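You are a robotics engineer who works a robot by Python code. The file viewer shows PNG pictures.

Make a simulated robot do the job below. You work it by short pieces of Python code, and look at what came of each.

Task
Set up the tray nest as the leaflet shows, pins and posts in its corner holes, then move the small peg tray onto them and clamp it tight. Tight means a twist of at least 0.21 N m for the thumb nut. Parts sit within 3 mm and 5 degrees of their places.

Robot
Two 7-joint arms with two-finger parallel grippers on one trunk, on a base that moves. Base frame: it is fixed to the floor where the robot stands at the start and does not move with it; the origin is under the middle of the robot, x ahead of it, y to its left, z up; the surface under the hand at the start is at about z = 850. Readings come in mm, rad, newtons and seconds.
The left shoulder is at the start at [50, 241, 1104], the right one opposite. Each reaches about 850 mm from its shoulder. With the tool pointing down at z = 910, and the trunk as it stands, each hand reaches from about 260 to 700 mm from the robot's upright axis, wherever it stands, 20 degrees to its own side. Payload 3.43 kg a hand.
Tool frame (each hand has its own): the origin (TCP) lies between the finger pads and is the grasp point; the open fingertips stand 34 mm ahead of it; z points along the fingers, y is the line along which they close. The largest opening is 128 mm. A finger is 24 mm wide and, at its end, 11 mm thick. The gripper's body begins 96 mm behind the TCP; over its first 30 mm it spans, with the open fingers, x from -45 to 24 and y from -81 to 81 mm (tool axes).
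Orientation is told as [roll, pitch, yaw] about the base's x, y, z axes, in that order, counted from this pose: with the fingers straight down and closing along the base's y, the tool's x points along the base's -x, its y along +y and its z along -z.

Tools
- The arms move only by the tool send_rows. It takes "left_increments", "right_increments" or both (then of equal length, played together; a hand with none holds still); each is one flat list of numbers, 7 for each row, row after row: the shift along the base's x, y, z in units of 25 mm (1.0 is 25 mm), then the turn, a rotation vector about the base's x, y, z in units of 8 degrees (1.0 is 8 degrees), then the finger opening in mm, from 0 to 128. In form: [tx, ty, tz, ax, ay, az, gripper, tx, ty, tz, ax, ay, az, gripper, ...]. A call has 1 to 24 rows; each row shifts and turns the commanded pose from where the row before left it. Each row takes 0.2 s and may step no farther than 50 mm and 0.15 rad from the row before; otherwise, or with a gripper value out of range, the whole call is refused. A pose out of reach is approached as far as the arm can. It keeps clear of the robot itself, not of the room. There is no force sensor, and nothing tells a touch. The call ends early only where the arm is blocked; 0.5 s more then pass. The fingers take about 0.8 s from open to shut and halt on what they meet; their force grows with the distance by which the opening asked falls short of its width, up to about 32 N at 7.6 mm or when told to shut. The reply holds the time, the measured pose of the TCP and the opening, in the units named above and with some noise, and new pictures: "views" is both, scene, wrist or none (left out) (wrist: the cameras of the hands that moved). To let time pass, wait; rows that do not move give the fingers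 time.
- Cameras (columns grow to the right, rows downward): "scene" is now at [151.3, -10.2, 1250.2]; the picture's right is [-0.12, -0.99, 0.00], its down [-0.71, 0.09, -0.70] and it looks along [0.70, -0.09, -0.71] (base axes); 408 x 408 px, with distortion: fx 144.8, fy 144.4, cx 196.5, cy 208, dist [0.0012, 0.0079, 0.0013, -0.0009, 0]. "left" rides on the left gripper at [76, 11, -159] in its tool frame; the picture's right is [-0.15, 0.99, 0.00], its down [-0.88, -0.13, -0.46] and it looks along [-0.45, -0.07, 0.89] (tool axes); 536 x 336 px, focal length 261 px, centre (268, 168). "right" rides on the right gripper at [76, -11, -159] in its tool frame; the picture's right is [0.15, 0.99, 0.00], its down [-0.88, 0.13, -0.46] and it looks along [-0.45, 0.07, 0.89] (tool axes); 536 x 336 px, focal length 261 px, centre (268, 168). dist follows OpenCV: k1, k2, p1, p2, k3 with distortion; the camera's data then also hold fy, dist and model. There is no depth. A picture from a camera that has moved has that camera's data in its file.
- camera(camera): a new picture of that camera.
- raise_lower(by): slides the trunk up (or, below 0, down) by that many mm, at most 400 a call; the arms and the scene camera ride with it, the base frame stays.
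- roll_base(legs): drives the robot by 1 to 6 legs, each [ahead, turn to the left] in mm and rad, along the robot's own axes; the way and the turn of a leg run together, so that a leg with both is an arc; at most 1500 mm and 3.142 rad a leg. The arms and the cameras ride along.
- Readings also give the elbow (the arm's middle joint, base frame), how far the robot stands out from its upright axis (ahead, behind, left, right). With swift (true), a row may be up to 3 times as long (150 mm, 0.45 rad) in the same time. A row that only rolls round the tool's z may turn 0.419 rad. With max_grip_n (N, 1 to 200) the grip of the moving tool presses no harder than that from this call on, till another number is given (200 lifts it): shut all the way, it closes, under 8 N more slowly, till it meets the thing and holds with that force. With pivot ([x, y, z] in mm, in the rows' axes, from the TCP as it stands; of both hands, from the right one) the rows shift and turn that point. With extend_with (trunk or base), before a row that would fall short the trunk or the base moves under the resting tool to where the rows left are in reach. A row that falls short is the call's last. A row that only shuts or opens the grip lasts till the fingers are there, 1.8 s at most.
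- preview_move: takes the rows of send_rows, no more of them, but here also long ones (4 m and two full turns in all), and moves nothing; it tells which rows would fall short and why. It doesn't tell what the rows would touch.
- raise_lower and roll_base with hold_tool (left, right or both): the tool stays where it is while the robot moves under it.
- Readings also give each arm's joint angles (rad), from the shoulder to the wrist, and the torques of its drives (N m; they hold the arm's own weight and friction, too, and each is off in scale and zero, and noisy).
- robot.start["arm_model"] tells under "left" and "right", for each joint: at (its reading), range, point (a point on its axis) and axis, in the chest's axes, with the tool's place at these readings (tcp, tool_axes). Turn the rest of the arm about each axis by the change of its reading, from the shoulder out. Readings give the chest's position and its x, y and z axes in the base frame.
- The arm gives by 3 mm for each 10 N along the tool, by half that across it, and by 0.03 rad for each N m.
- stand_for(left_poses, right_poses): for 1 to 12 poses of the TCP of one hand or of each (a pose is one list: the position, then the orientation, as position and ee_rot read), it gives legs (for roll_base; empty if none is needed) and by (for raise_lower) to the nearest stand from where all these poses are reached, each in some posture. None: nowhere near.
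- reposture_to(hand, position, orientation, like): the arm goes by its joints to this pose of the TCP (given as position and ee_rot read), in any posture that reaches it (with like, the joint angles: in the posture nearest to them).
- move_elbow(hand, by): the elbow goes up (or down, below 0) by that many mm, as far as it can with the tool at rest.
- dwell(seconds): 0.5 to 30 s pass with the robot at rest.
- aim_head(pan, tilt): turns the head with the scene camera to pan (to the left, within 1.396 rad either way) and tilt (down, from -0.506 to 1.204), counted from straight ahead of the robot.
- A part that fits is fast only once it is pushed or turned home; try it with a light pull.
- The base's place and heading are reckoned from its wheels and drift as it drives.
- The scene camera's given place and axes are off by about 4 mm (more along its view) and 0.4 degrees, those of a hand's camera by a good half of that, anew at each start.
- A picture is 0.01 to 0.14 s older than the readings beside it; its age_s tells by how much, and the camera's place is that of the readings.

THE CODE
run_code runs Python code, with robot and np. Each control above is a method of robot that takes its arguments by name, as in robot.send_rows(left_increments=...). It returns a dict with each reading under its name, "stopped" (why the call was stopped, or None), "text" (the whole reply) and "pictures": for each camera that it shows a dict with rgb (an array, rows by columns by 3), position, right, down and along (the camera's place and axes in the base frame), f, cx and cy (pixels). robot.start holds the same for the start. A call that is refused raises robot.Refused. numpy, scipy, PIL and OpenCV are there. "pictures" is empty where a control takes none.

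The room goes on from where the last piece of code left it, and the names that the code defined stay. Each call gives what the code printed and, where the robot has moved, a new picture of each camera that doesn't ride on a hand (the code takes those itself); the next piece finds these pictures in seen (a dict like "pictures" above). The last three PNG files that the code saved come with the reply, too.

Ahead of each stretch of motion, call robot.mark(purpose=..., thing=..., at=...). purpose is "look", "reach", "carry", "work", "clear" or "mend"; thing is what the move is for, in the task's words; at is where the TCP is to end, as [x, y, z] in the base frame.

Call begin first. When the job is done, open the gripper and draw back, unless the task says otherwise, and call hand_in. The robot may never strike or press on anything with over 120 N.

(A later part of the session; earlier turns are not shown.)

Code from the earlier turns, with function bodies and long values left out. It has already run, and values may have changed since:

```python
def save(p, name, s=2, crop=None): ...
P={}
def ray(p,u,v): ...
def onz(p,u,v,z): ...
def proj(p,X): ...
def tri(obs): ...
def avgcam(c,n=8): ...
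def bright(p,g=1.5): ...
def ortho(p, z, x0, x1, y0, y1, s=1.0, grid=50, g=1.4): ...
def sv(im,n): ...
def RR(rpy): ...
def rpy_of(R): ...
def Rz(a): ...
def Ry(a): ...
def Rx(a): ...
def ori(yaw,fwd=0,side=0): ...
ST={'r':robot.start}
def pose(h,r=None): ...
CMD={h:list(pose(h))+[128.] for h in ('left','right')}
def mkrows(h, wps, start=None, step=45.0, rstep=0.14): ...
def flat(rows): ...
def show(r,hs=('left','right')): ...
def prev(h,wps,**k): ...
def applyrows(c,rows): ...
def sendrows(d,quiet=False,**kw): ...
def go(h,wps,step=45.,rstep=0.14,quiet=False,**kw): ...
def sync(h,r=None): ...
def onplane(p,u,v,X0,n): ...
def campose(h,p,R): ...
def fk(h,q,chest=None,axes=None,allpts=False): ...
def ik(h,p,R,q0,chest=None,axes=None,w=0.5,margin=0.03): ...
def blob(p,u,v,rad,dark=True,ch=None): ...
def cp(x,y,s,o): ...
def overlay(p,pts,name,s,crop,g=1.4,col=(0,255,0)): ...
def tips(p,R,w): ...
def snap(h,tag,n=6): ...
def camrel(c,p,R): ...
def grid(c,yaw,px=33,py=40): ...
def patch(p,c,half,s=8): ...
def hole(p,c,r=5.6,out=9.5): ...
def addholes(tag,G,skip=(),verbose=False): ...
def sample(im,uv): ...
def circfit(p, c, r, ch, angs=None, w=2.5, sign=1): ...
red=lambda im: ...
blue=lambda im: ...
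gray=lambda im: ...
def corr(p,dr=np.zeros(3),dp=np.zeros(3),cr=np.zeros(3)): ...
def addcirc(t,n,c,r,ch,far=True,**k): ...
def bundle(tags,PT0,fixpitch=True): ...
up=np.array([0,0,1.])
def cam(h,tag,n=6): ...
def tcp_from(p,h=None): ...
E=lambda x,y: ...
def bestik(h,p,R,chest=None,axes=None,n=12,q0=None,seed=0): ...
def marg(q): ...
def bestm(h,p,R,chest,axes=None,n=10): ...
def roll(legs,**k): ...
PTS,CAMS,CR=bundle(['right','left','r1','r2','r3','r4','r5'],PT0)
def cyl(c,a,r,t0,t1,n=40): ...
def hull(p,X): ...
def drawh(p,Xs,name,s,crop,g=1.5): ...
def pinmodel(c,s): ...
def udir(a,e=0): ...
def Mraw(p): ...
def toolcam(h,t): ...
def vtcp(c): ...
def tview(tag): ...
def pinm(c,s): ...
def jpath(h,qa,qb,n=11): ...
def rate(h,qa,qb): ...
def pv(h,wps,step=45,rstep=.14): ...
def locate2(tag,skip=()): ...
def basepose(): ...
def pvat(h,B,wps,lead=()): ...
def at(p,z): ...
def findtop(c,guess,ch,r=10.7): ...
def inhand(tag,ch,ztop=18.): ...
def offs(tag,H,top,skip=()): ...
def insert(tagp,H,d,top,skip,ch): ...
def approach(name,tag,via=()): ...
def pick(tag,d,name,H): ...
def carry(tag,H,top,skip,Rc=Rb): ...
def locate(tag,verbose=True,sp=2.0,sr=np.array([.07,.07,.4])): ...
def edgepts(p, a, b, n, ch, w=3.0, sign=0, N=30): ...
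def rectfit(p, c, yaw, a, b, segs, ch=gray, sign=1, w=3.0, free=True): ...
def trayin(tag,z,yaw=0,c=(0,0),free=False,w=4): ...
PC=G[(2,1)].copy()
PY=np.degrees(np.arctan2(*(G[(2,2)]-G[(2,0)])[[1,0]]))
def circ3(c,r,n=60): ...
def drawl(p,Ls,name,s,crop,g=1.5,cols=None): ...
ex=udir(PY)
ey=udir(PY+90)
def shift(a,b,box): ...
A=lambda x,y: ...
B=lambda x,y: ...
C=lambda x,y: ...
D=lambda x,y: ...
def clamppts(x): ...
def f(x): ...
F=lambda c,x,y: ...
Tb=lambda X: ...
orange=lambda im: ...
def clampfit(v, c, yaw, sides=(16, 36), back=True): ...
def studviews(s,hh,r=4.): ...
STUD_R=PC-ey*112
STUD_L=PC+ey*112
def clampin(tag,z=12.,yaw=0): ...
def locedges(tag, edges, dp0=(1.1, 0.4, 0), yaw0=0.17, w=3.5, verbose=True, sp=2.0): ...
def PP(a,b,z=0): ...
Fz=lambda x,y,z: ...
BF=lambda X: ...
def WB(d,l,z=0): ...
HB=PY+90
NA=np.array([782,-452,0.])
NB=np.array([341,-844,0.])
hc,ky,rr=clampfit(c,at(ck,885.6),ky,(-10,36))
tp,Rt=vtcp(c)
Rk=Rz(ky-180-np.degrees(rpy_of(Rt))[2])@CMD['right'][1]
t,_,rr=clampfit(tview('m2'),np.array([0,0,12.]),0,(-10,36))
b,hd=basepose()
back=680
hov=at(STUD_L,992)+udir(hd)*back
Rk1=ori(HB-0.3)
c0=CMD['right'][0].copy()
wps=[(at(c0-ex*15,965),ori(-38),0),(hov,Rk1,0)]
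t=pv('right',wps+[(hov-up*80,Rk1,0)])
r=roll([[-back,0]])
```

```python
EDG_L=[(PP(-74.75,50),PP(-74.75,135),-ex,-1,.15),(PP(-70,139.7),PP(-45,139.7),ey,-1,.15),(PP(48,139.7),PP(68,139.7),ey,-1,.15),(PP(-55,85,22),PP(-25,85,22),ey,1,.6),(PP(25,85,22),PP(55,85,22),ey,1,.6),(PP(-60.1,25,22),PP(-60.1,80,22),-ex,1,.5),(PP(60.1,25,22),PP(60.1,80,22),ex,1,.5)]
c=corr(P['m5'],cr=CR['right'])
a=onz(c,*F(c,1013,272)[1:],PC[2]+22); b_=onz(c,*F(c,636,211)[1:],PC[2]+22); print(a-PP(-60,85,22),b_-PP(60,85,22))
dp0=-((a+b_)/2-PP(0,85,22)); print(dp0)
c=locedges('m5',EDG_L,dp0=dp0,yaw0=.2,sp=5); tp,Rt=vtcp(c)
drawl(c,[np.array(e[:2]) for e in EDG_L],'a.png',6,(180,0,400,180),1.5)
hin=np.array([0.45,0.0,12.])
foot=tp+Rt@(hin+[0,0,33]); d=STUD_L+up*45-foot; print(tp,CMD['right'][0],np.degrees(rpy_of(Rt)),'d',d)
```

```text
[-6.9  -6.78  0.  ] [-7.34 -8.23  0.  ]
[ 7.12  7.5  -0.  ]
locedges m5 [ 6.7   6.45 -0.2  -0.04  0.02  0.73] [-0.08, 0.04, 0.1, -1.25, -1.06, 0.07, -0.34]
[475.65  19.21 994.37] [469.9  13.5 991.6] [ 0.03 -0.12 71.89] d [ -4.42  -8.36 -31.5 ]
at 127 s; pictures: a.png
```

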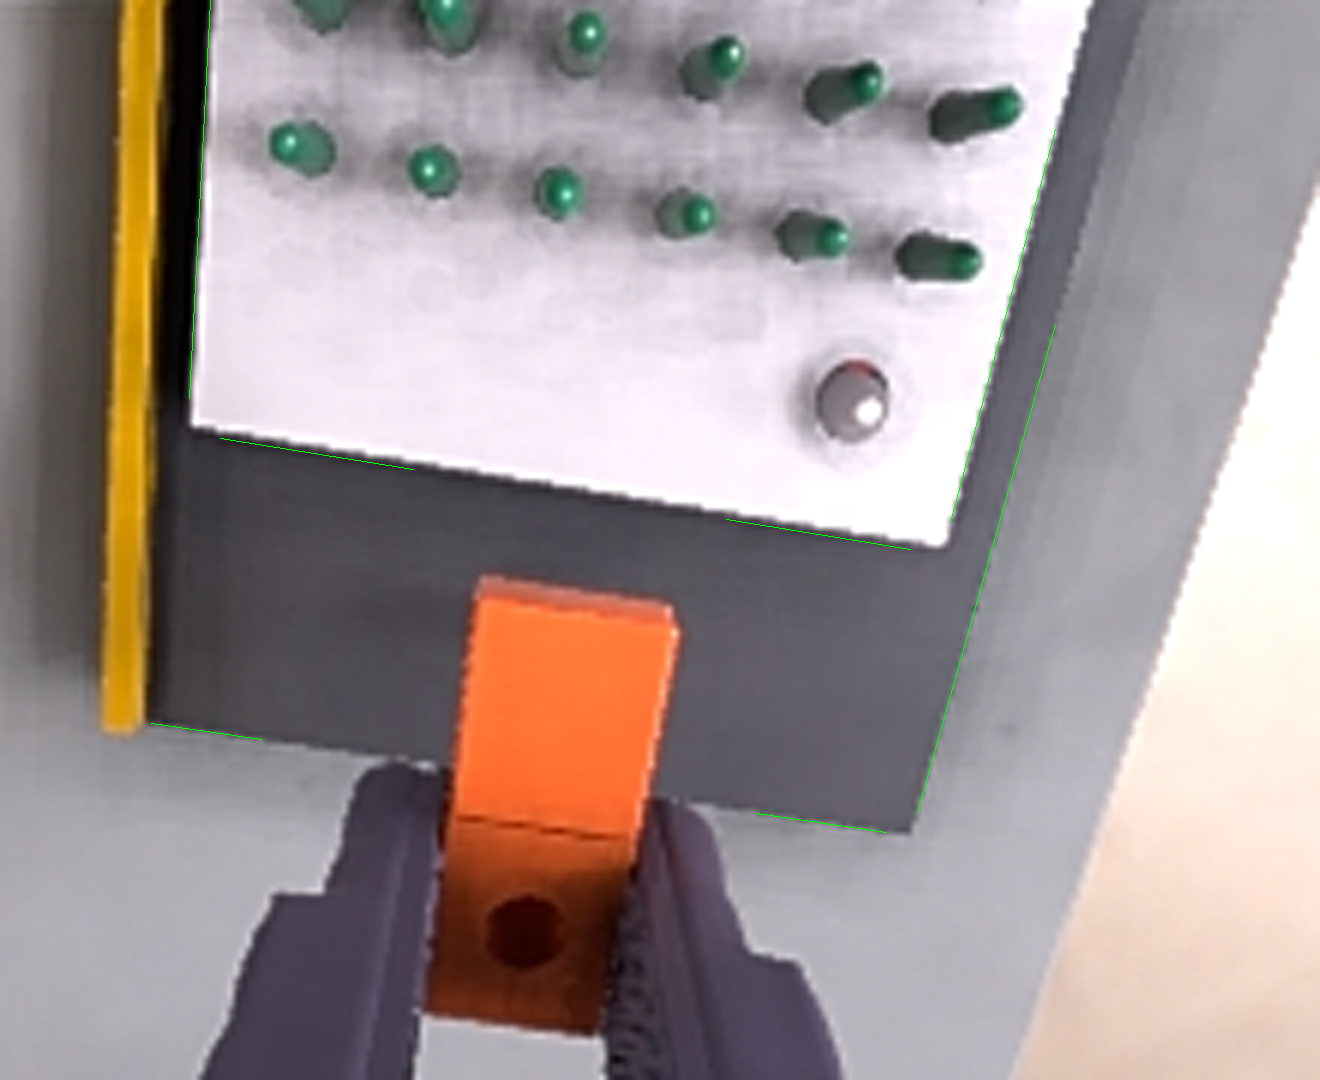

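```python
EDG_L=EDG_L[:3]+[(PP(-55,84.0,22),PP(-25,84.0,22),ey,1,.6),(PP(25,84.0,22),PP(55,84.0,22),ey,1,.6)]+EDG_L[5:]
DR=dict(dp0=(6.7,6.45,0),yaw0=.73)
Rk1=Rz(HB-0.2-np.degrees(rpy_of(Rt))[2])@CMD['right'][1]
c0=CMD['right'][0]+Rz(-.73)@d
go('right',[(c0+up*14,Rk1,0),(c0+up*4.5,Rk1,0)])
snap('right','m6'); clampin('m6'); c=locedges('m6',EDG_L,**DR); tp,Rt=vtcp(c)
foot=tp+Rt@(hin+[0,0,33]); d=STUD_L+up*45-foot; print(tp,np.degrees(rpy_of(Rt)),'d',d)
```

```text
t 127.7 stopped None base [-47.4, -340.3, 1.229] chest [-52.8, -338.7, 1103.7]
right pos [465.9   6.1 963.9] rot [ 0.11 -0.06 70.76] w 21.3 | err [ 0.52  0.9  -0.7 ] [-0.02 -0.05  0.44]
   q [-0.778, 2.299, 0.665, 1.491, -1.047, 1.382, -2.779] tq [11.86, 3.76, 4.68, -3.03, 0.01, -0.03, -0.14] elb [455.2, -289.3, 1243.8]
clamp in hand (array([ 0.71,  0.21, 12.  ]), np.float64(0.15), 13, 11, 0.05)
locedges m6 [ 6.99  6.09  0.34 -0.01  0.01  0.58] [-0.05, 0.01, 0.05, -0.37, -0.18, -0.12, -0.25]
[471.88  11.66 967.01] [ 0.04 -0.05 71.41] d [-0.61 -0.76 -4.15]
at 128 s; pictures: scene
```

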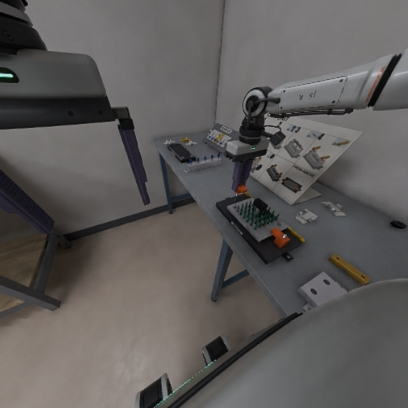

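```python
c0=CMD['right'][0]+np.array([d[0],d[1],0])*.9; zt=c0[2]+d[2]
go('right',[(at(c0,zt+2),Rk1,0),(at(c0,zt-6.5),Rk1,0,3)])
snap('right','m7'); clampin('m7'); c=locedges('m7',EDG_L,**DR); tp,Rt=vtcp(c)
foot=tp+Rt@(hin+[0,0,33]); d=STUD_L+up*45-foot; print('d',d)
if d[2]>5:
    c0=CMD['right'][0]+np.array([d[0],d[1],0])*.5
    go('right',[(c0-up*(44-d[2]-4),Rk1,0,7),(c0-up*(44-d[2]+2),Rk1,0,2)])
    snap('right','m8'); clampin('m8'); c=locedges('m8',EDG_L,**DR); tp,Rt=vtcp(c)
    foot=tp+Rt@(hin+[0,0,33]); d=STUD_L+up*45-foot; print('d',d,np.degrees(rpy_of(Rt)))
    save(bright(P['m8'],1.4),'a.png',3)
```

```text
t 128.8 stopped None base [-47.4, -340.4, 1.229] chest [-52.8, -338.7, 1103.7]
right pos [465.7   6.1 953.3] rot [ 0.06 -0.06 70.53] w 21.3 | err [ 0.87  1.59 -0.65] [-0.04 -0.11  0.21]
   q [-0.792, 2.293, 0.658, 1.504, -1.058, 1.358, -2.772] tq [11.65, 3.59, 4.64, -3.07, 0.01, -0.05, -0.07] elb [455.8, -290.0, 1243.3]
clamp in hand (array([ 0.7,  0.2, 12. ]), np.float64(0.17), 13, 11, 0.05)
locedges m7 [ 7.4   5.08  0.17 -0.02  0.01  0.7 ] [-0.02, 0.05, 0.03, -0.4, -0.29, 0.02, -0.27]
d [0.06 0.04 6.08]
t 130.8 stopped None base [-47.4, -340.4, 1.229] chest [-52.9, -338.9, 1103.8]
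right pos [465.1   4.1 915.8] rot [-0.06 -0.06 70.53] w 21.3 | err [ 0.24 -0.43  1.77] [-0.08 -0.22  0.21]
   q [-0.853, 2.286, 0.634, 1.534, -1.087, 1.269, -2.756] tq [10.49, 3.71, 4.03, -2.82, 0.06, -0.13, -0.1] elb [460.6, -281.9, 1234.4]
clamp in hand (array([ 0.44,  0.28, 12.  ]), np.float64(-0.07), 13, 11, 0.06)
locedges m8 [ 7.57  6.2   1.02 -0.02  0.01  0.67] [-0.01, 0.06, 0.05, -0.4, -0.29, -0.05, -0.23]
d [ 0.03  0.24 44.44] [-0.01 -0.16 71.33]
at 131 s; pictures: scene, a.png
```

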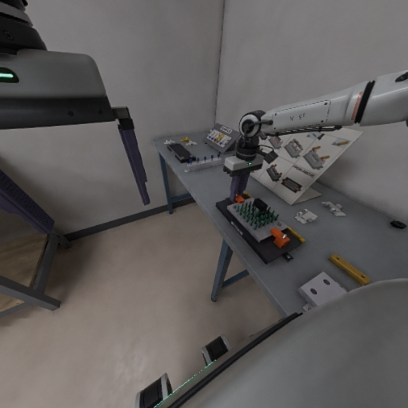

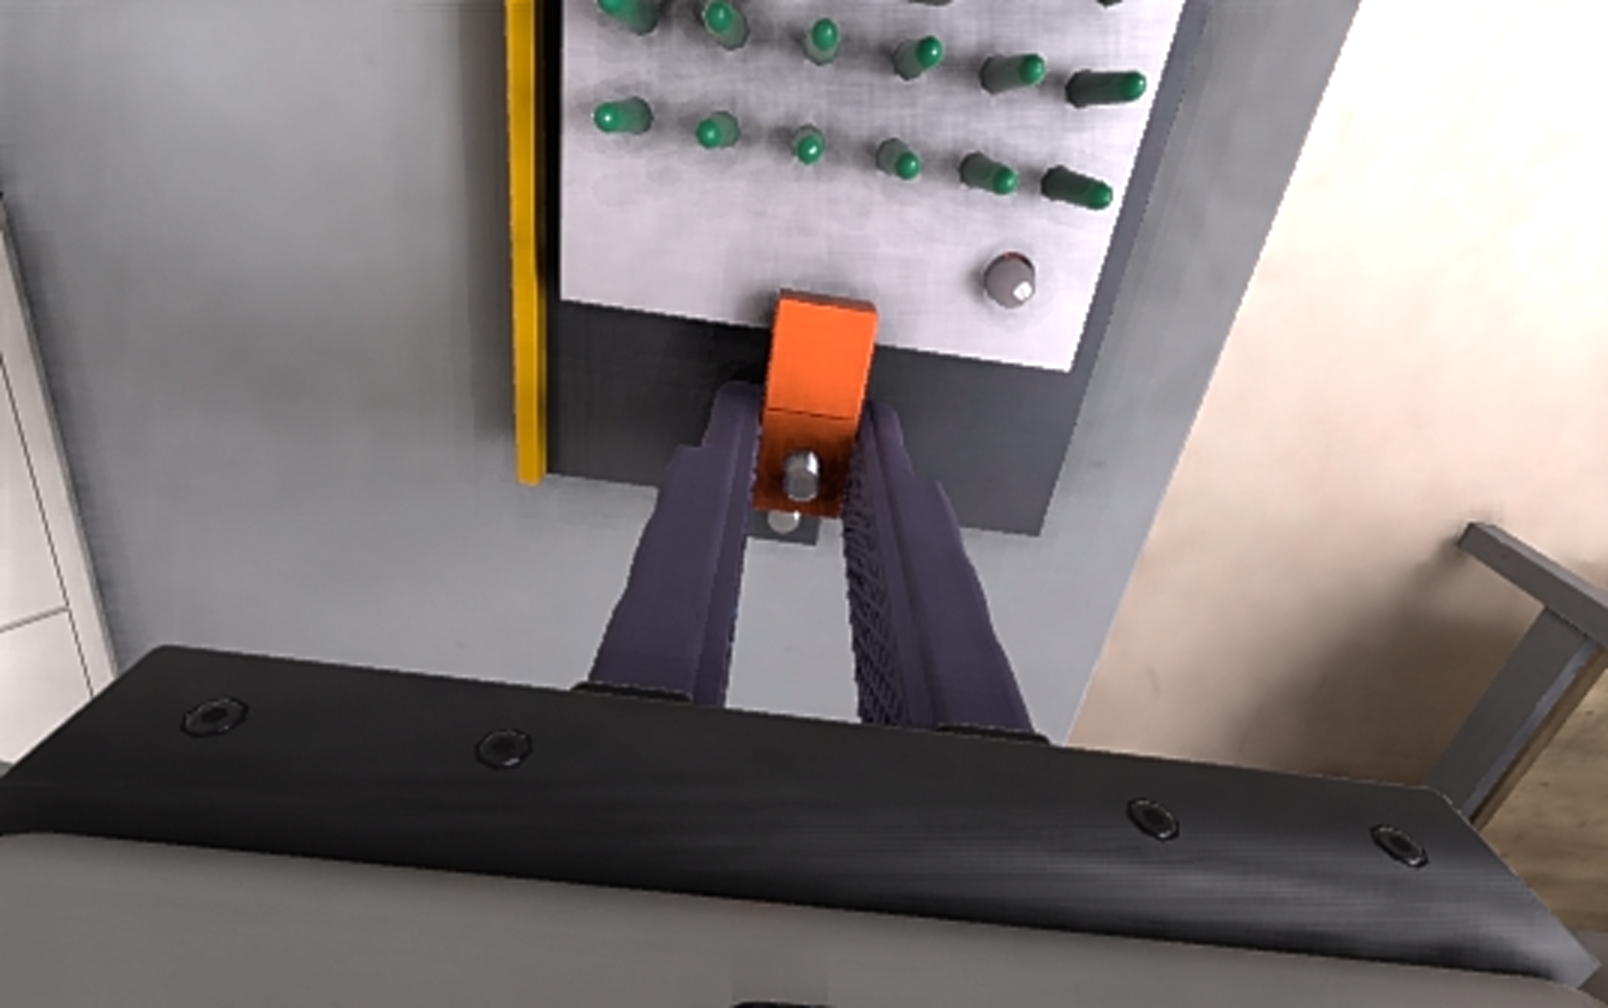

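```python
c0=CMD['right'][0].copy(); R=CMD['right'][1]
robot.mark(purpose="clear",thing="left clamp",at=(c0+up*70).tolist())
go('right',[(c0+up*1.5,R,34),(None,None,34),(c0+up*18,R,34),(c0+up*62,R,40)],quiet=True)
snap('right','m9')
NA=np.array([771.8,-460.4,0]); YN=PY-.7; Rn=ori(YN,12)
def tcp_for(center,R,ct): return np.array(center)-R@np.array(ct)
gN=tcp_for(at(NA,856),Rn,(4,0,29))
pre=gN-Rn[:,2]*50-ex*8
wps=[(WB(480,115,1005),ori(55,2),48),(WB(700,-130,1000),ori(YN+6,11),48),(pre+up*22-ex*25,Rn,48),(pre,Rn,48)]
t=pv('right',wps+[(gN,Rn,48)]); print(t); assert 'every' in t
robot.mark(purpose="reach",thing="thumb nut by the wall",at=gN.tolist())
go('right',wps)
c=cam('right','n1'); print(vtcp(c)[0]); save(bright(c,1.4),'a.png',3)
P['s9']=avgcam('scene'); save(bright(P['m9'],1.3),'b.png',2)
```

```text
every row is in reach
t 136.3 stopped None base [-47.4, -340.4, 1.229] chest [-53.0, -338.8, 1103.7]
right pos [ 752.2 -452.8  933. ] rot [ -0.11 -11.75 -19.42] w 47.7 | err [-0.21  0.9  -1.11] [-0.02  0.28 -0.11]
   q [0.784, 2.059, -1.15, 1.216, -1.297, 1.278, -2.335] tq [0.27, 8.35, 4.41, -2.65, -0.19, -0.18, -0.08] elb [426.3, -547.8, 1201.4]
[ 751.22 -452.53  936.74]
at 136 s; pictures: scene, a.png, b.png
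```

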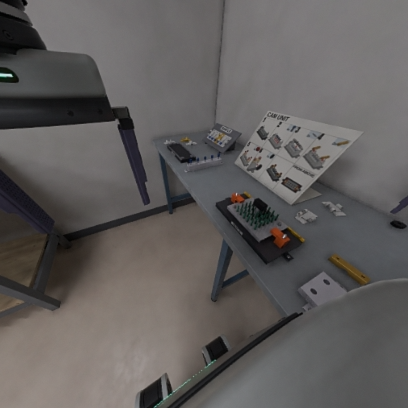

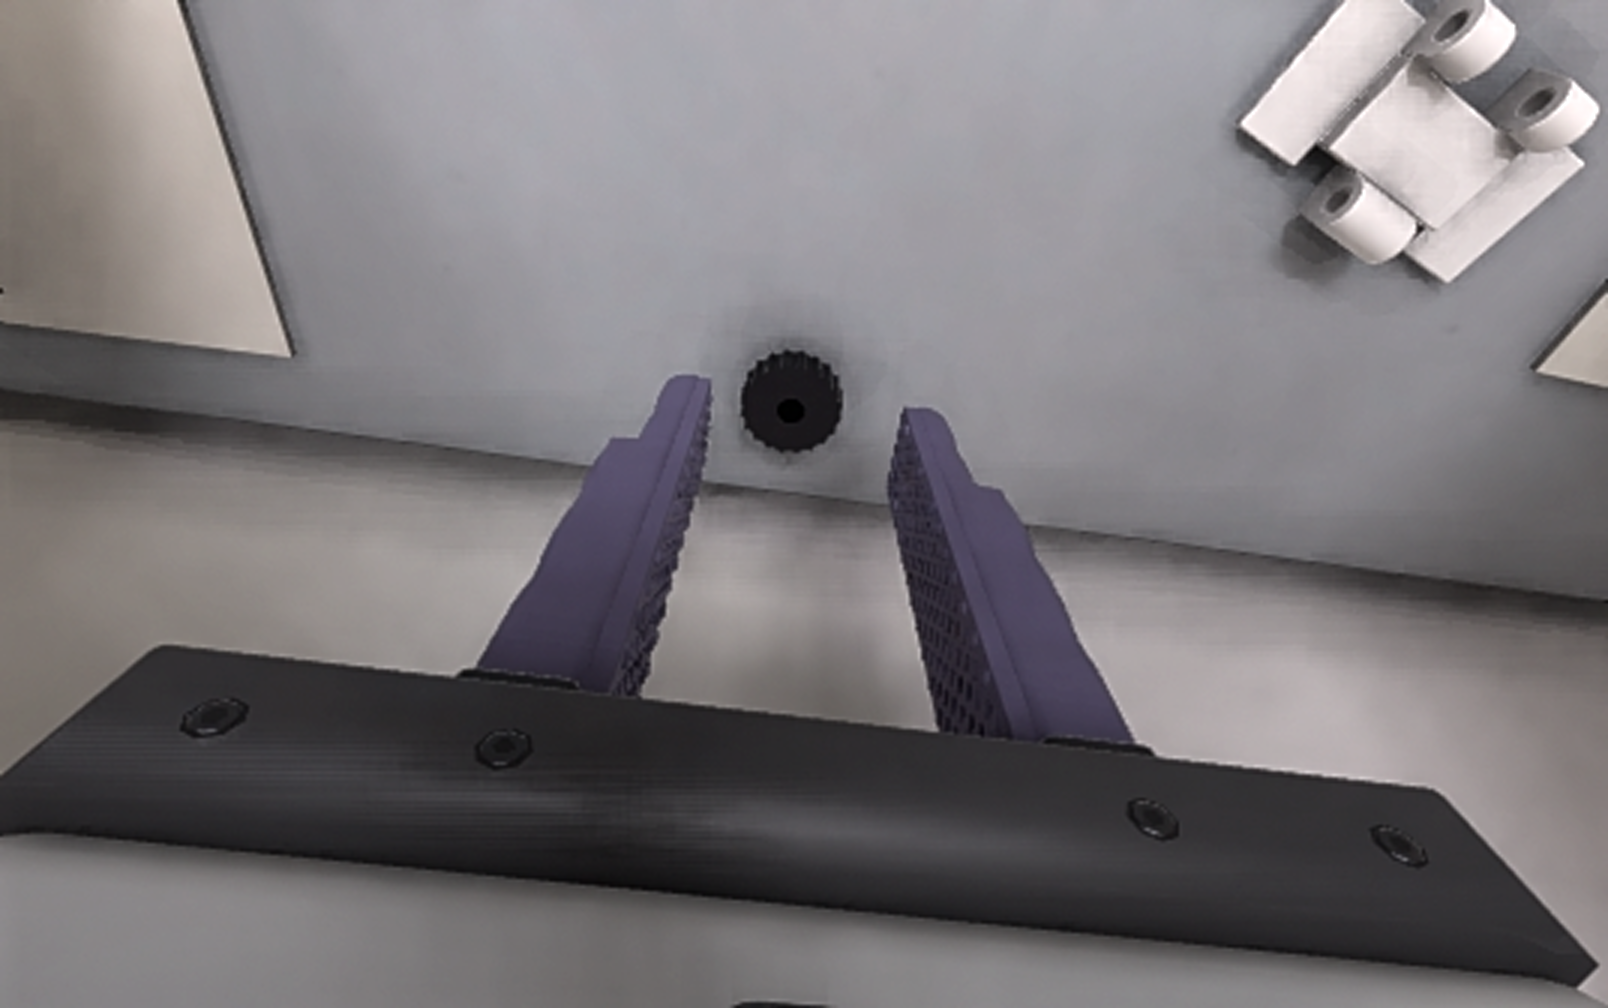

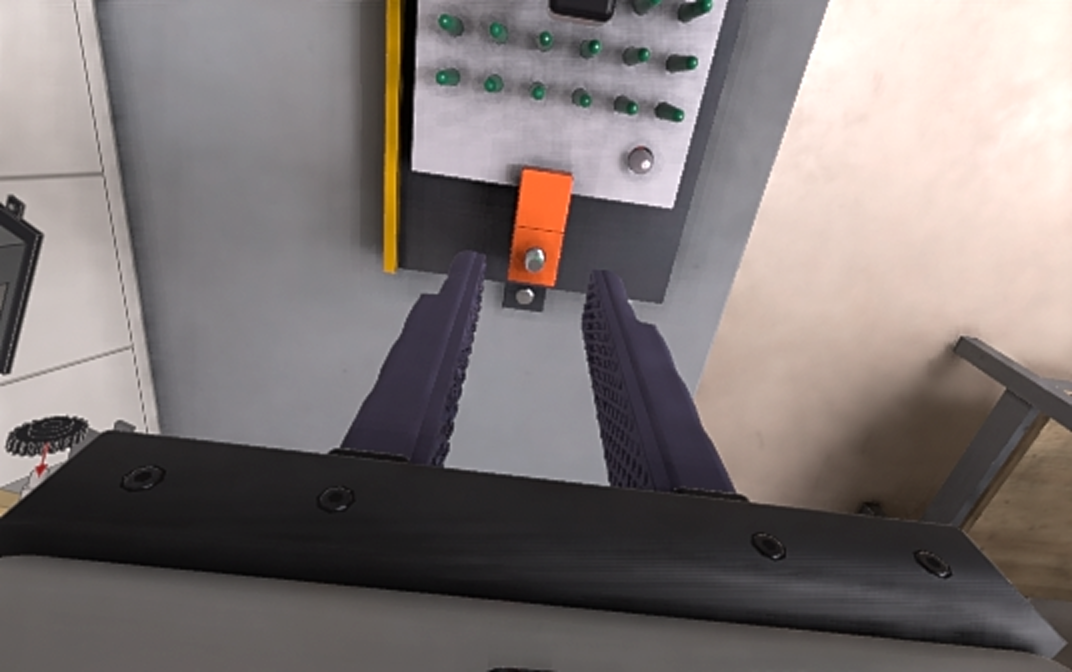

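```python
c=corr(P['n1'],cr=CR['right'])
ZB=852.7
def nutfit(c,g,th=12.,r=16.,verbose=True,zb=ZB,arc=80):
    a0=np.degrees(np.arctan2(g[1]-c['position'][1],g[0]-c['position'][0]))
    top=circfit(c,at(g,zb+th),r,gray,a0+np.arange(-arc,arc+1,2),sign=-1,w=3)
    bot=circfit(c,at(g,zb),r,gray,a0+180+np.arange(-arc,arc+1,2),sign=-1,w=3)
    hl=circfit(c,at(top[0],zb+th),4,gray,sign=-1,w=1.5)
    if verbose: print('top',top,'bot',bot,'hole',hl)
    return top,bot,hl
g=onz(c,790/3-.33,411/3-.33,ZB+12); print(g,BF(g))
for th in (10,12,14): top,bot,hl=nutfit(c,onz(c,790/3-.33,411/3-.33,ZB+th),th)
print('back edge',BF(onz(c,800/3,494/3,ZB)))
drawl(c,[circ3(at(g,ZB+12),16),circ3(at(g,ZB),16),circ3(at(g,ZB+12),4)],'a.png',18,(238,108,290,160),3)
```

```text
[ 774.29 -463.57  864.7 ] [ 881.84 -191.77]
top (array([ 775.45, -463.75,  862.7 ]), np.float64(15.66), 0.26) bot (array([ 775.54, -463.73,  852.7 ]), np.float64(15.9), 0.25) hole (array([ 775.4 , -463.78,  862.7 ]), np.float64(4.43), 0.05)
top (array([ 774.25, -463.4 ,  864.7 ]), np.float64(15.51), 0.25) bot (array([ 775.53, -463.73,  852.7 ]), np.float64(15.89), 0.26) hole (array([ 774.2 , -463.43,  864.7 ]), np.float64(4.39), 0.06)
top (array([ 773.04, -463.06,  866.7 ]), np.float64(15.37), 0.25) bot (array([ 775.53, -463.73,  852.7 ]), np.float64(15.89), 0.25) hole (array([ 773.  , -463.09,  866.7 ]), np.float64(4.35), 0.05)
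back edge [ 923.97 -183.39]
at 136 s; pictures: a.png
```

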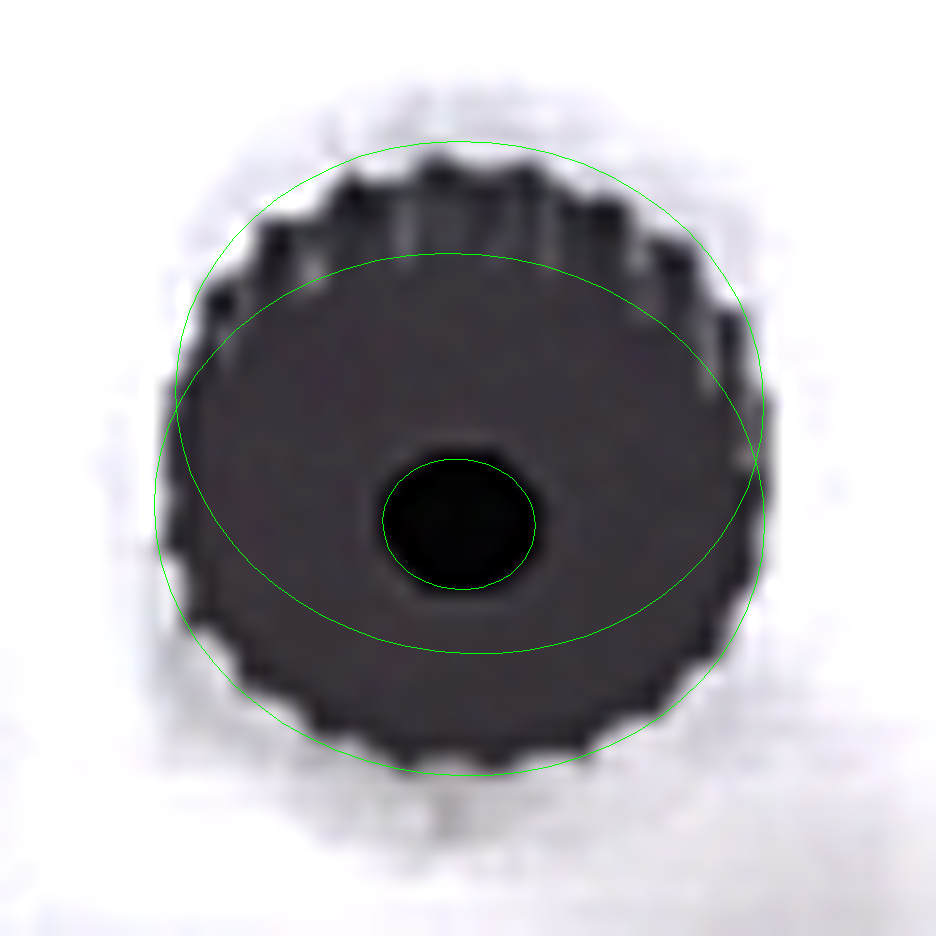

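```python
top,bot,hl=nutfit(c,onz(c,790/3-.33,411/3-.33,ZB+10),10,verbose=False)
tp,Rt=vtcp(c)
gv=at(hl[0],ZB+5)-Rt@np.array([4,0,31.4]); d=gv-tp; print(gv,d)
c0=CMD['right'][0]+d
go('right',[(c0+up*18-ex*3,Rn,44),(c0,Rn,44,3)])
c=cam('right','n2'); tp,Rt=vtcp(c)
top,bot,hl=nutfit(c,at(hl[0],0),10); print(tp,'nut mid in tool',Rt.T@(at(hl[0],ZB+5)-tp))
overlay(c,[],'a.png',9,(200,90,330,190),1.8)
```

```text
[ 773.07 -462.86  889.25] [ 21.85 -10.32 -47.48]
t 137.4 stopped None base [-47.4, -340.4, 1.229] chest [-52.8, -338.7, 1103.7]
right pos [ 774.5 -462.8  887.4] rot [ -0.11 -11.86 -19.42] w 43.8 | err [0.23 1.22 0.78] [-0.06  0.17 -0.11]
   q [0.799, 1.957, -1.258, 1.086, -1.274, 1.187, -2.403] tq [1.47, 8.65, 4.03, -2.86, -0.1, -0.17, -0.08] elb [446.6, -530.0, 1178.8]
top (array([ 775.55, -463.04,  862.7 ]), np.float64(15.59), 0.31) bot (array([ 775.76, -463.04,  852.7 ]), np.float64(16.05), 0.31) hole (array([ 775.41, -462.96,  862.7 ]), np.float64(4.45), 0.05)
[ 774.03 -461.87  887.84] nut mid in tool [ 4.59 -0.44 29.83]
at 137 s; pictures: scene, a.png
```

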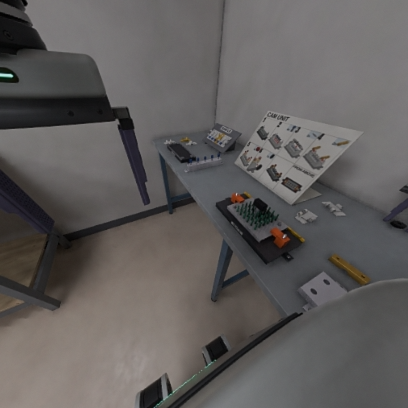

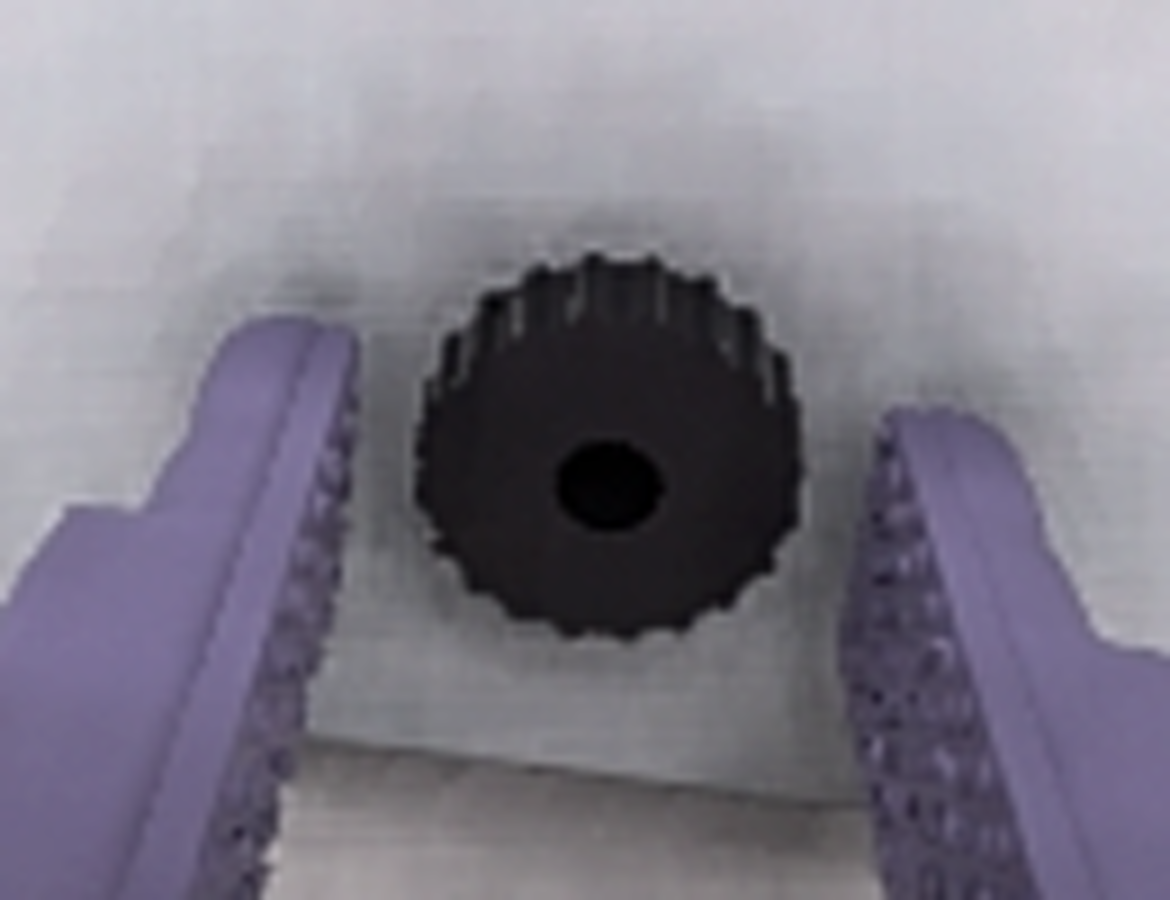

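```python
c0=CMD['right'][0]+Rn@np.array([0,-.4,0])
go('right',[(c0,Rn,35),(c0,Rn,0),(c0,Rn,0)],quiet=True); print(ST['r']['right_width'])
snap('right','n3')
robot.mark(purpose="carry",thing="thumb nut onto the left stud",at=at(STUD_L,950).tolist())
go('right',[(c0+up*5,Rn,0,2),(c0+up*25-ex*12,Rn,0,2)])
snap('right','n4')
def levelview(tag,Rl):
    # the tool's camera in a frame at the TCP with axes as when the tool stands at Rl
    v=tview(tag); 
    for k in ('position','right','down','along'): v[k]=Rl@v[k]
    return v
Rl=ori(0,11.85)
for t in ('n2','n3','n4'):
    v=levelview(t,Rl); zb=852.7-889.0
    top,bot,hl=nutfit(v,np.array([2.5,0,0]),10,zb=zb)
sv(np.hstack([overlay(tview(t),[],None,7,(222,105,314,175),1.8) for t in ('n3','n4')]),'a.png')
```

```text
30.7
t 140.0 stopped None base [-47.4, -340.4, 1.229] chest [-52.9, -338.8, 1103.7]
right pos [ 762.3 -459.4  912. ] rot [ -0.23 -12.03 -19.31] w 30.7 | err [-0.46  1.16  0.38] [-0.22  0.04 -0.02]
   q [0.787, 2.021, -1.208, 1.164, -1.281, 1.225, -2.368] tq [0.87, 8.04, 4.45, -3.34, -0.02, -0.03, -0.12] elb [436.0, -538.4, 1190.0]
top (array([  2.49,  -0.39, -26.3 ]), np.float64(15.75), 0.3) bot (array([  2.65,  -0.33, -36.3 ]), np.float64(16.12), 0.31) hole (array([  2.41,  -0.39, -26.3 ]), np.float64(4.48), 0.05)
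top (array([  2.14,   0.03, -26.3 ]), np.float64(16.73), 0.35) bot (array([  3.98,   0.22, -36.3 ]), np.float64(16.66), 0.3) hole (array([  3.15,   0.27, -26.3 ]), np.float64(4.52), 0.09)
top (array([  2.71,   0.35, -26.3 ]), np.float64(16.08), 0.35) bot (array([  3.25,   0.32, -36.3 ]), np.float64(16.05), 0.25) hole (array([  3.14,   0.2 , -26.3 ]), np.float64(4.38), 0.19)
at 140 s; pictures: scene, a.png
```

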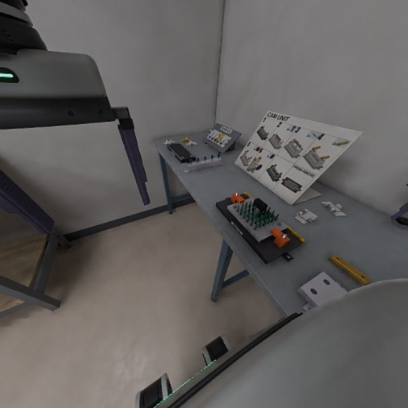

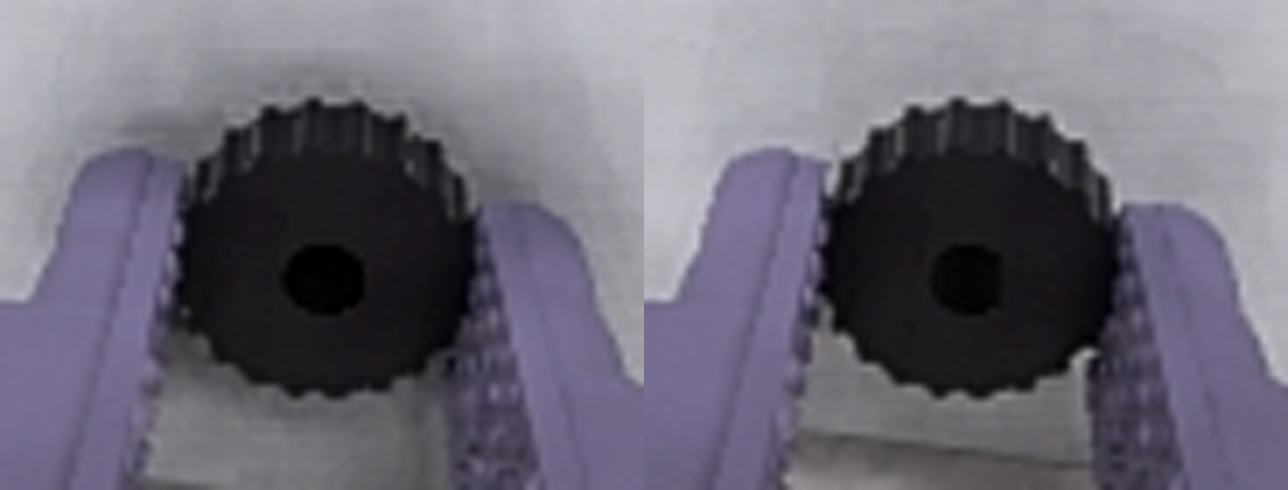

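```python
NH=np.array([3.15,0.22,-36.3])   # nut's bottom centre from the TCP, level frame of yaw 0
def nutbottom(tp,Rt): return tp+Rt@Rl.T@NH
YS=HB-.7
Rs=ori(YS,11.85)
SLc=at(np.array([465.0,4.5,0]),0)   # the left stud in the command frame (from the clamp)
hov=at(SLc,PC[2]+45+9-2.6)-Rs@Rl.T@NH; print(hov)
c0=CMD['right'][0].copy()
wps=[(at(c0-ex*70,975),ori(YN+3,11.85),0),(WB(600,-60,1005),ori(15,11.85),0),(at(hov+ex*35-ey*20,1000),ori(YS-10,11.85),0),(hov+up*18,Rs,0),(hov,Rs,0,2)]
t=pv('right',wps+[(hov-up*22,Rs,0)]); print(t); assert 'every' in t
go('right',wps,step=40)
snap('right','n5'); top,bot,hl=nutfit(levelview('n5',Rl),np.array([3,0,0]),10,zb=-36.3)
c=corr(P['n5'],cr=CR['right'],dp=np.array([7.2,6,0]),dr=np.radians([0,0,.68]))
drawl(c,[np.array(e[:2]) for e in EDG_L],'a.png',5,(130,0,430,220),1.5)
```

```text
[464.16   1.45 960.56]
every row is in reach
t 144.4 stopped None base [-47.4, -340.4, 1.229] chest [-52.8, -338.8, 1103.9]
right pos [463.2   2.9 960.9] rot [  0.11 -11.75  70.82] w 30.7 | err [-0.96  1.45  0.34] [-0.06  0.14  0.18]
   q [-0.578, 2.224, 0.482, 1.73, -1.15, 1.127, -2.681] tq [9.73, 5.26, 4.98, -3.55, 0.12, -0.22, -0.08] elb [457.4, -331.8, 1258.4]
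top (array([  2.56,   0.5 , -26.3 ]), np.float64(16.09), 0.34) bot (array([  1.68,  -0.45, -36.3 ]), np.float64(14.73), 0.31) hole (array([  3.16,   0.21, -26.3 ]), np.float64(4.33), 0.31)
at 144 s; pictures: scene, a.png
```

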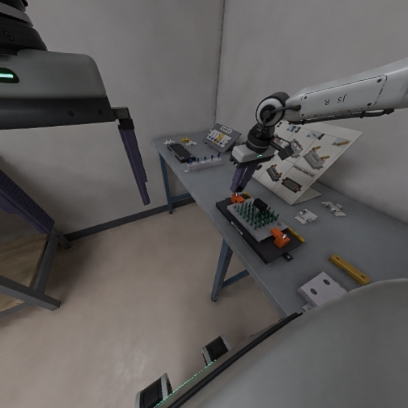

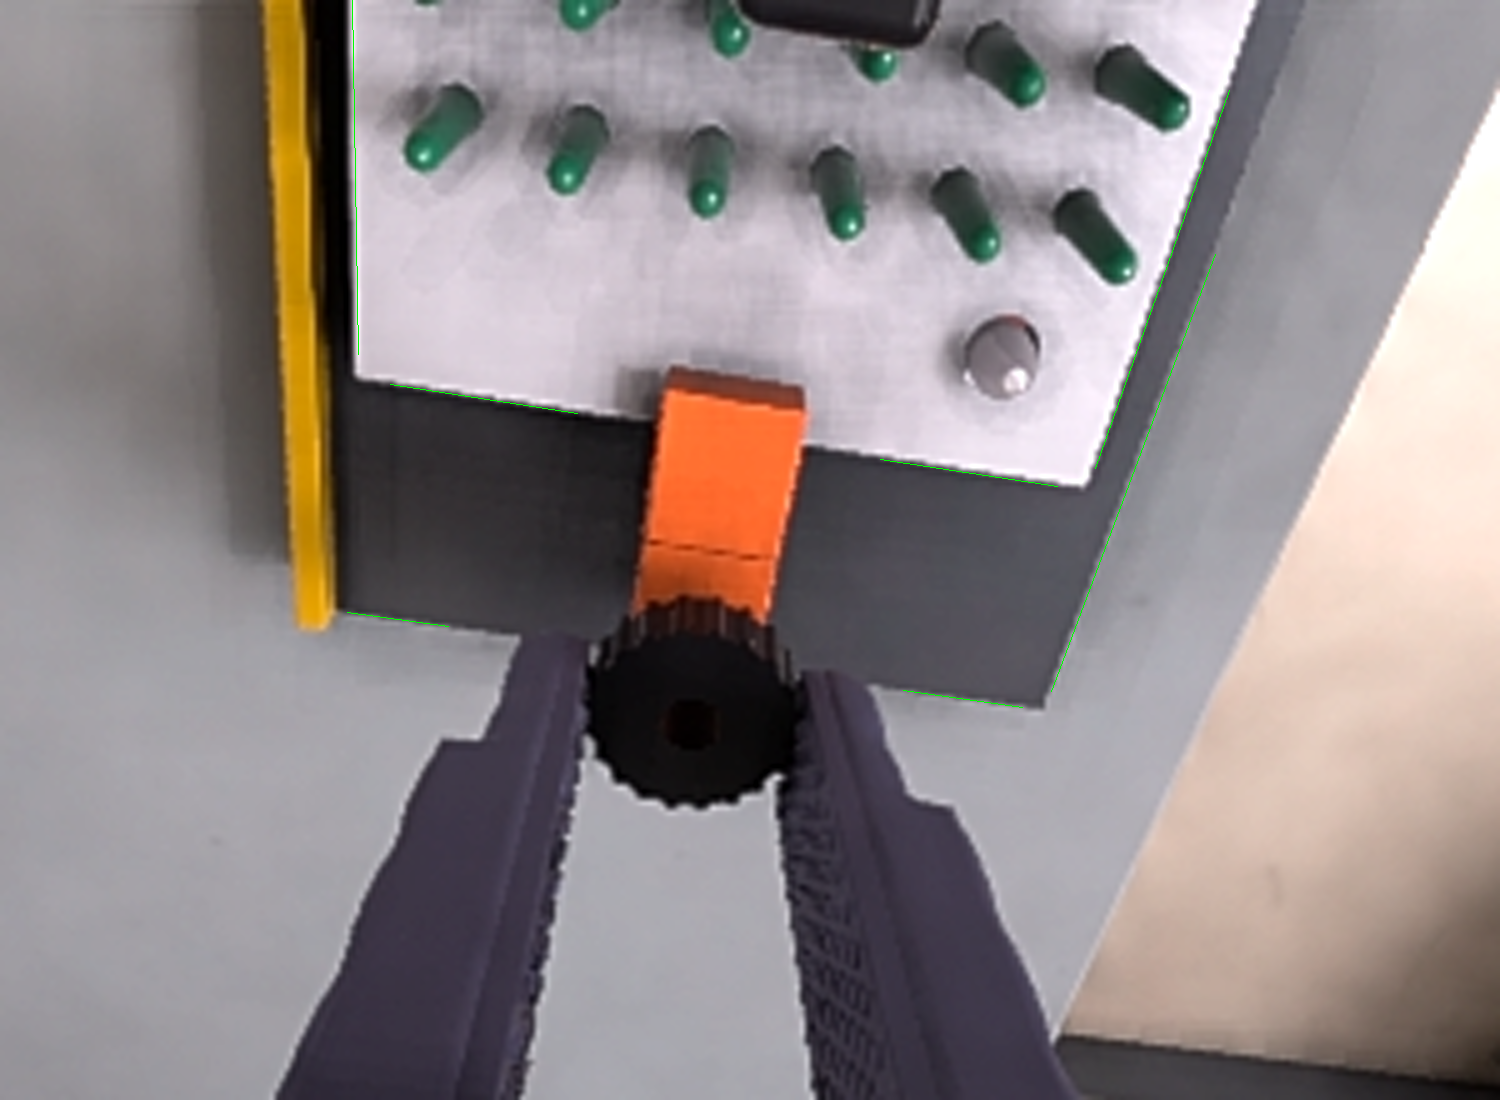

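```python
DR=dict(dp0=(7.2,6.0,0),yaw0=.68)
def nutoff(tag,edges,stud):
    c=locedges(tag,edges,**DR); tp,Rt=vtcp(c); d=stud+up*45-nutbottom(tp,Rt); print('d',d,'nut tilt',np.degrees((Rt@Rl.T)[:2,2])); return d
d=nutoff('n5',EDG_L,STUD_L)
c0=CMD['right'][0]+np.array([d[0],d[1],0]); zt=c0[2]+d[2]
go('right',[(at(c0,zt+2),Rs,0,2)])
snap('right','n6'); d=nutoff('n6',EDG_L,STUD_L)
c0=CMD['right'][0]+np.array([d[0],d[1],0])*.8; zt=c0[2]+d[2]
go('right',[(at(c0,zt+.5),Rs,0),(at(c0,zt-3),Rs,0,2)])
snap('right','n7'); d=nutoff('n7',EDG_L,STUD_L)
sv(np.hstack([overlay(tview(t),[],None,7,(222,105,314,175),2.5) for t in ('n6','n7')]),'a.png')
```

```text
locedges n5 [ 6.7   6.44 -0.22 -0.02  0.02  0.63] [0.01, 0.03, 0.07, -0.46, -0.3, -0.07, -0.04]
d [-0.7  -0.4  -9.35] nut tilt [0.15 0.14]
t 145.1 stopped None base [-47.4, -340.4, 1.229] chest [-52.8, -338.8, 1103.9]
right pos [463.6   1.9 953. ] rot [  0.   -11.75  70.82] w 30.7 | err [ 0.14  0.85 -0.21] [-0.1   0.03  0.16]
   q [-0.588, 2.224, 0.475, 1.742, -1.161, 1.11, -2.67] tq [10.16, 5.03, 4.84, -3.4, -0.05, -0.19, -0.1] elb [459.8, -335.4, 1256.3]
locedges n6 [ 8.45  5.42  0.91 -0.02  0.01  0.61] [0.0, 0.04, 0.03, -0.43, -0.3, -0.1, -0.25]
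d [ 0.17 -0.15 -1.66] nut tilt [0.08 0.12]
t 146.1 stopped None base [-47.4, -340.4, 1.229] chest [-53.2, -339.1, 1104.0]
right pos [462.3   2.5 950.7] rot [ -0.11 -11.92  70.65] w 30.7 | err [-1.3   1.57  2.15] [ 0.03 -0.13 -0.04]
   q [-0.59, 2.224, 0.473, 1.745, -1.168, 1.103, -2.665] tq [8.42, 4.31, 3.64, -1.98, 0.19, -0.35, -0.06] elb [459.8, -335.4, 1256.3]
locedges n7 [ 7.29  6.    0.27 -0.02  0.02  0.69] [-0.1, 0.04, 0.08, -0.58, -0.47, -0.05, -0.21]
d [ 0.5  -0.24 -0.69] nut tilt [-0.2  -0.12]
at 146 s; pictures: scene, a.png
```

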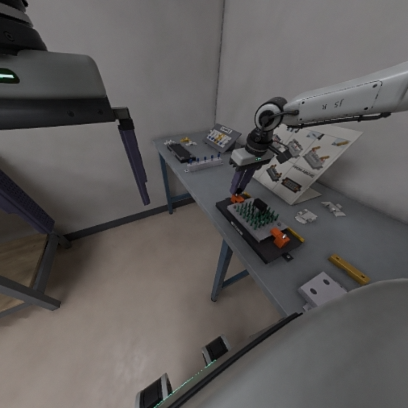

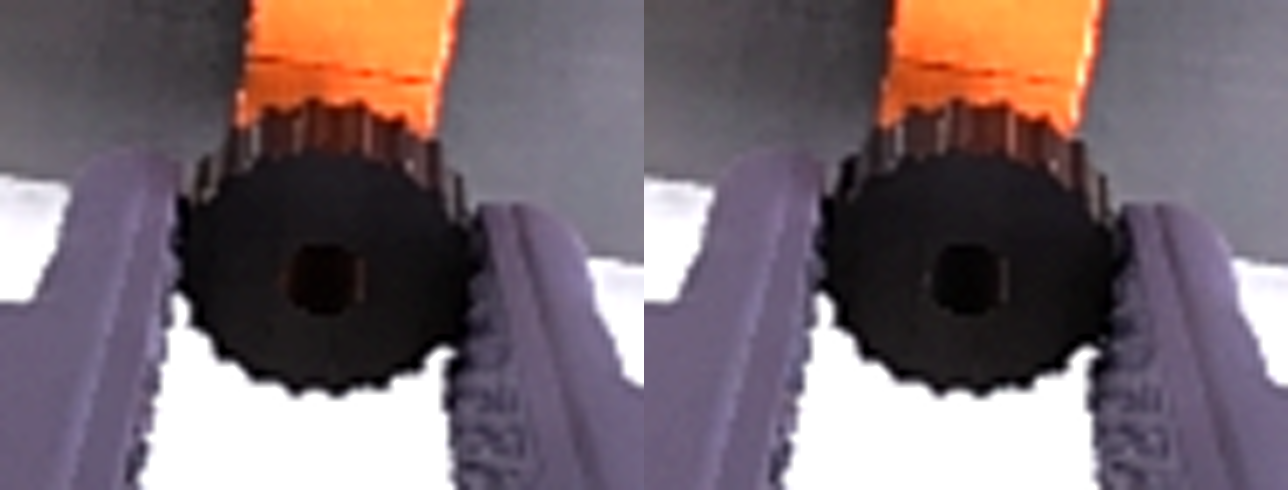

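```python
def cone(deg,dz,stepdeg=7.5):
    p0,R0_,g=CMD['right']; piv=p0+R0_@Rl.T@NH; n=int(np.ceil(abs(deg)/stepdeg)); w=[]
    for i in range(1,n+1):
        T=Rz(-deg*i/n); w.append((piv+up*dz*i/n-T@R0_@Rl.T@NH,T@R0_,0))
    return w
CMD0=CMD['right'][0].copy()
w=cone(180,-0.2)
rows,e=mkrows('right',w); print(robot.preview_move(right_increments=flat(rows))['text'])
robot.mark(purpose="work",thing="start the thumb nut on the left stud",at=w[-1][0].tolist())
go('right',[(CMD0+up*.7+np.array([.3,-.15,0]),Rs,0)],quiet=True)
go('right',cone(180,-0.6))
snap('right','n8')
c=corr(P['n8'],cr=CR['right'],dp=np.array([7.2,6,0]),dr=np.radians([0,0,.68])); tp,Rt=vtcp(c); print(STUD_L+up*45-nutbottom(tp,Rt))
save(bright(c,1.6),'a.png',3)
sv(np.hstack([overlay(tview(t),[],None,7,(222,105,314,175),2.5) for t in ('n7','n8')]),'b.png')
```

```text
every row is in reach
t 151.7 stopped None base [-47.4, -340.4, 1.229] chest [-53.3, -337.1, 1105.9]
right pos [466.1   8.5 952.6] rot [   0.17  -11.8  -109.32] w 30.7 | err [0.53 1.63 3.95] [-0.01 -0.17  0.06]
   q [-0.894, 2.492, 0.564, 1.237, -0.831, 1.501, 0.206] tq [11.31, 2.14, 2.68, -2.64, 0.06, -0.24, -0.07] elb [428.3, -235.7, 1249.5]
[-2.08 -2.75 -0.69]
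at 152 s; pictures: scene, a.png, b.png
```

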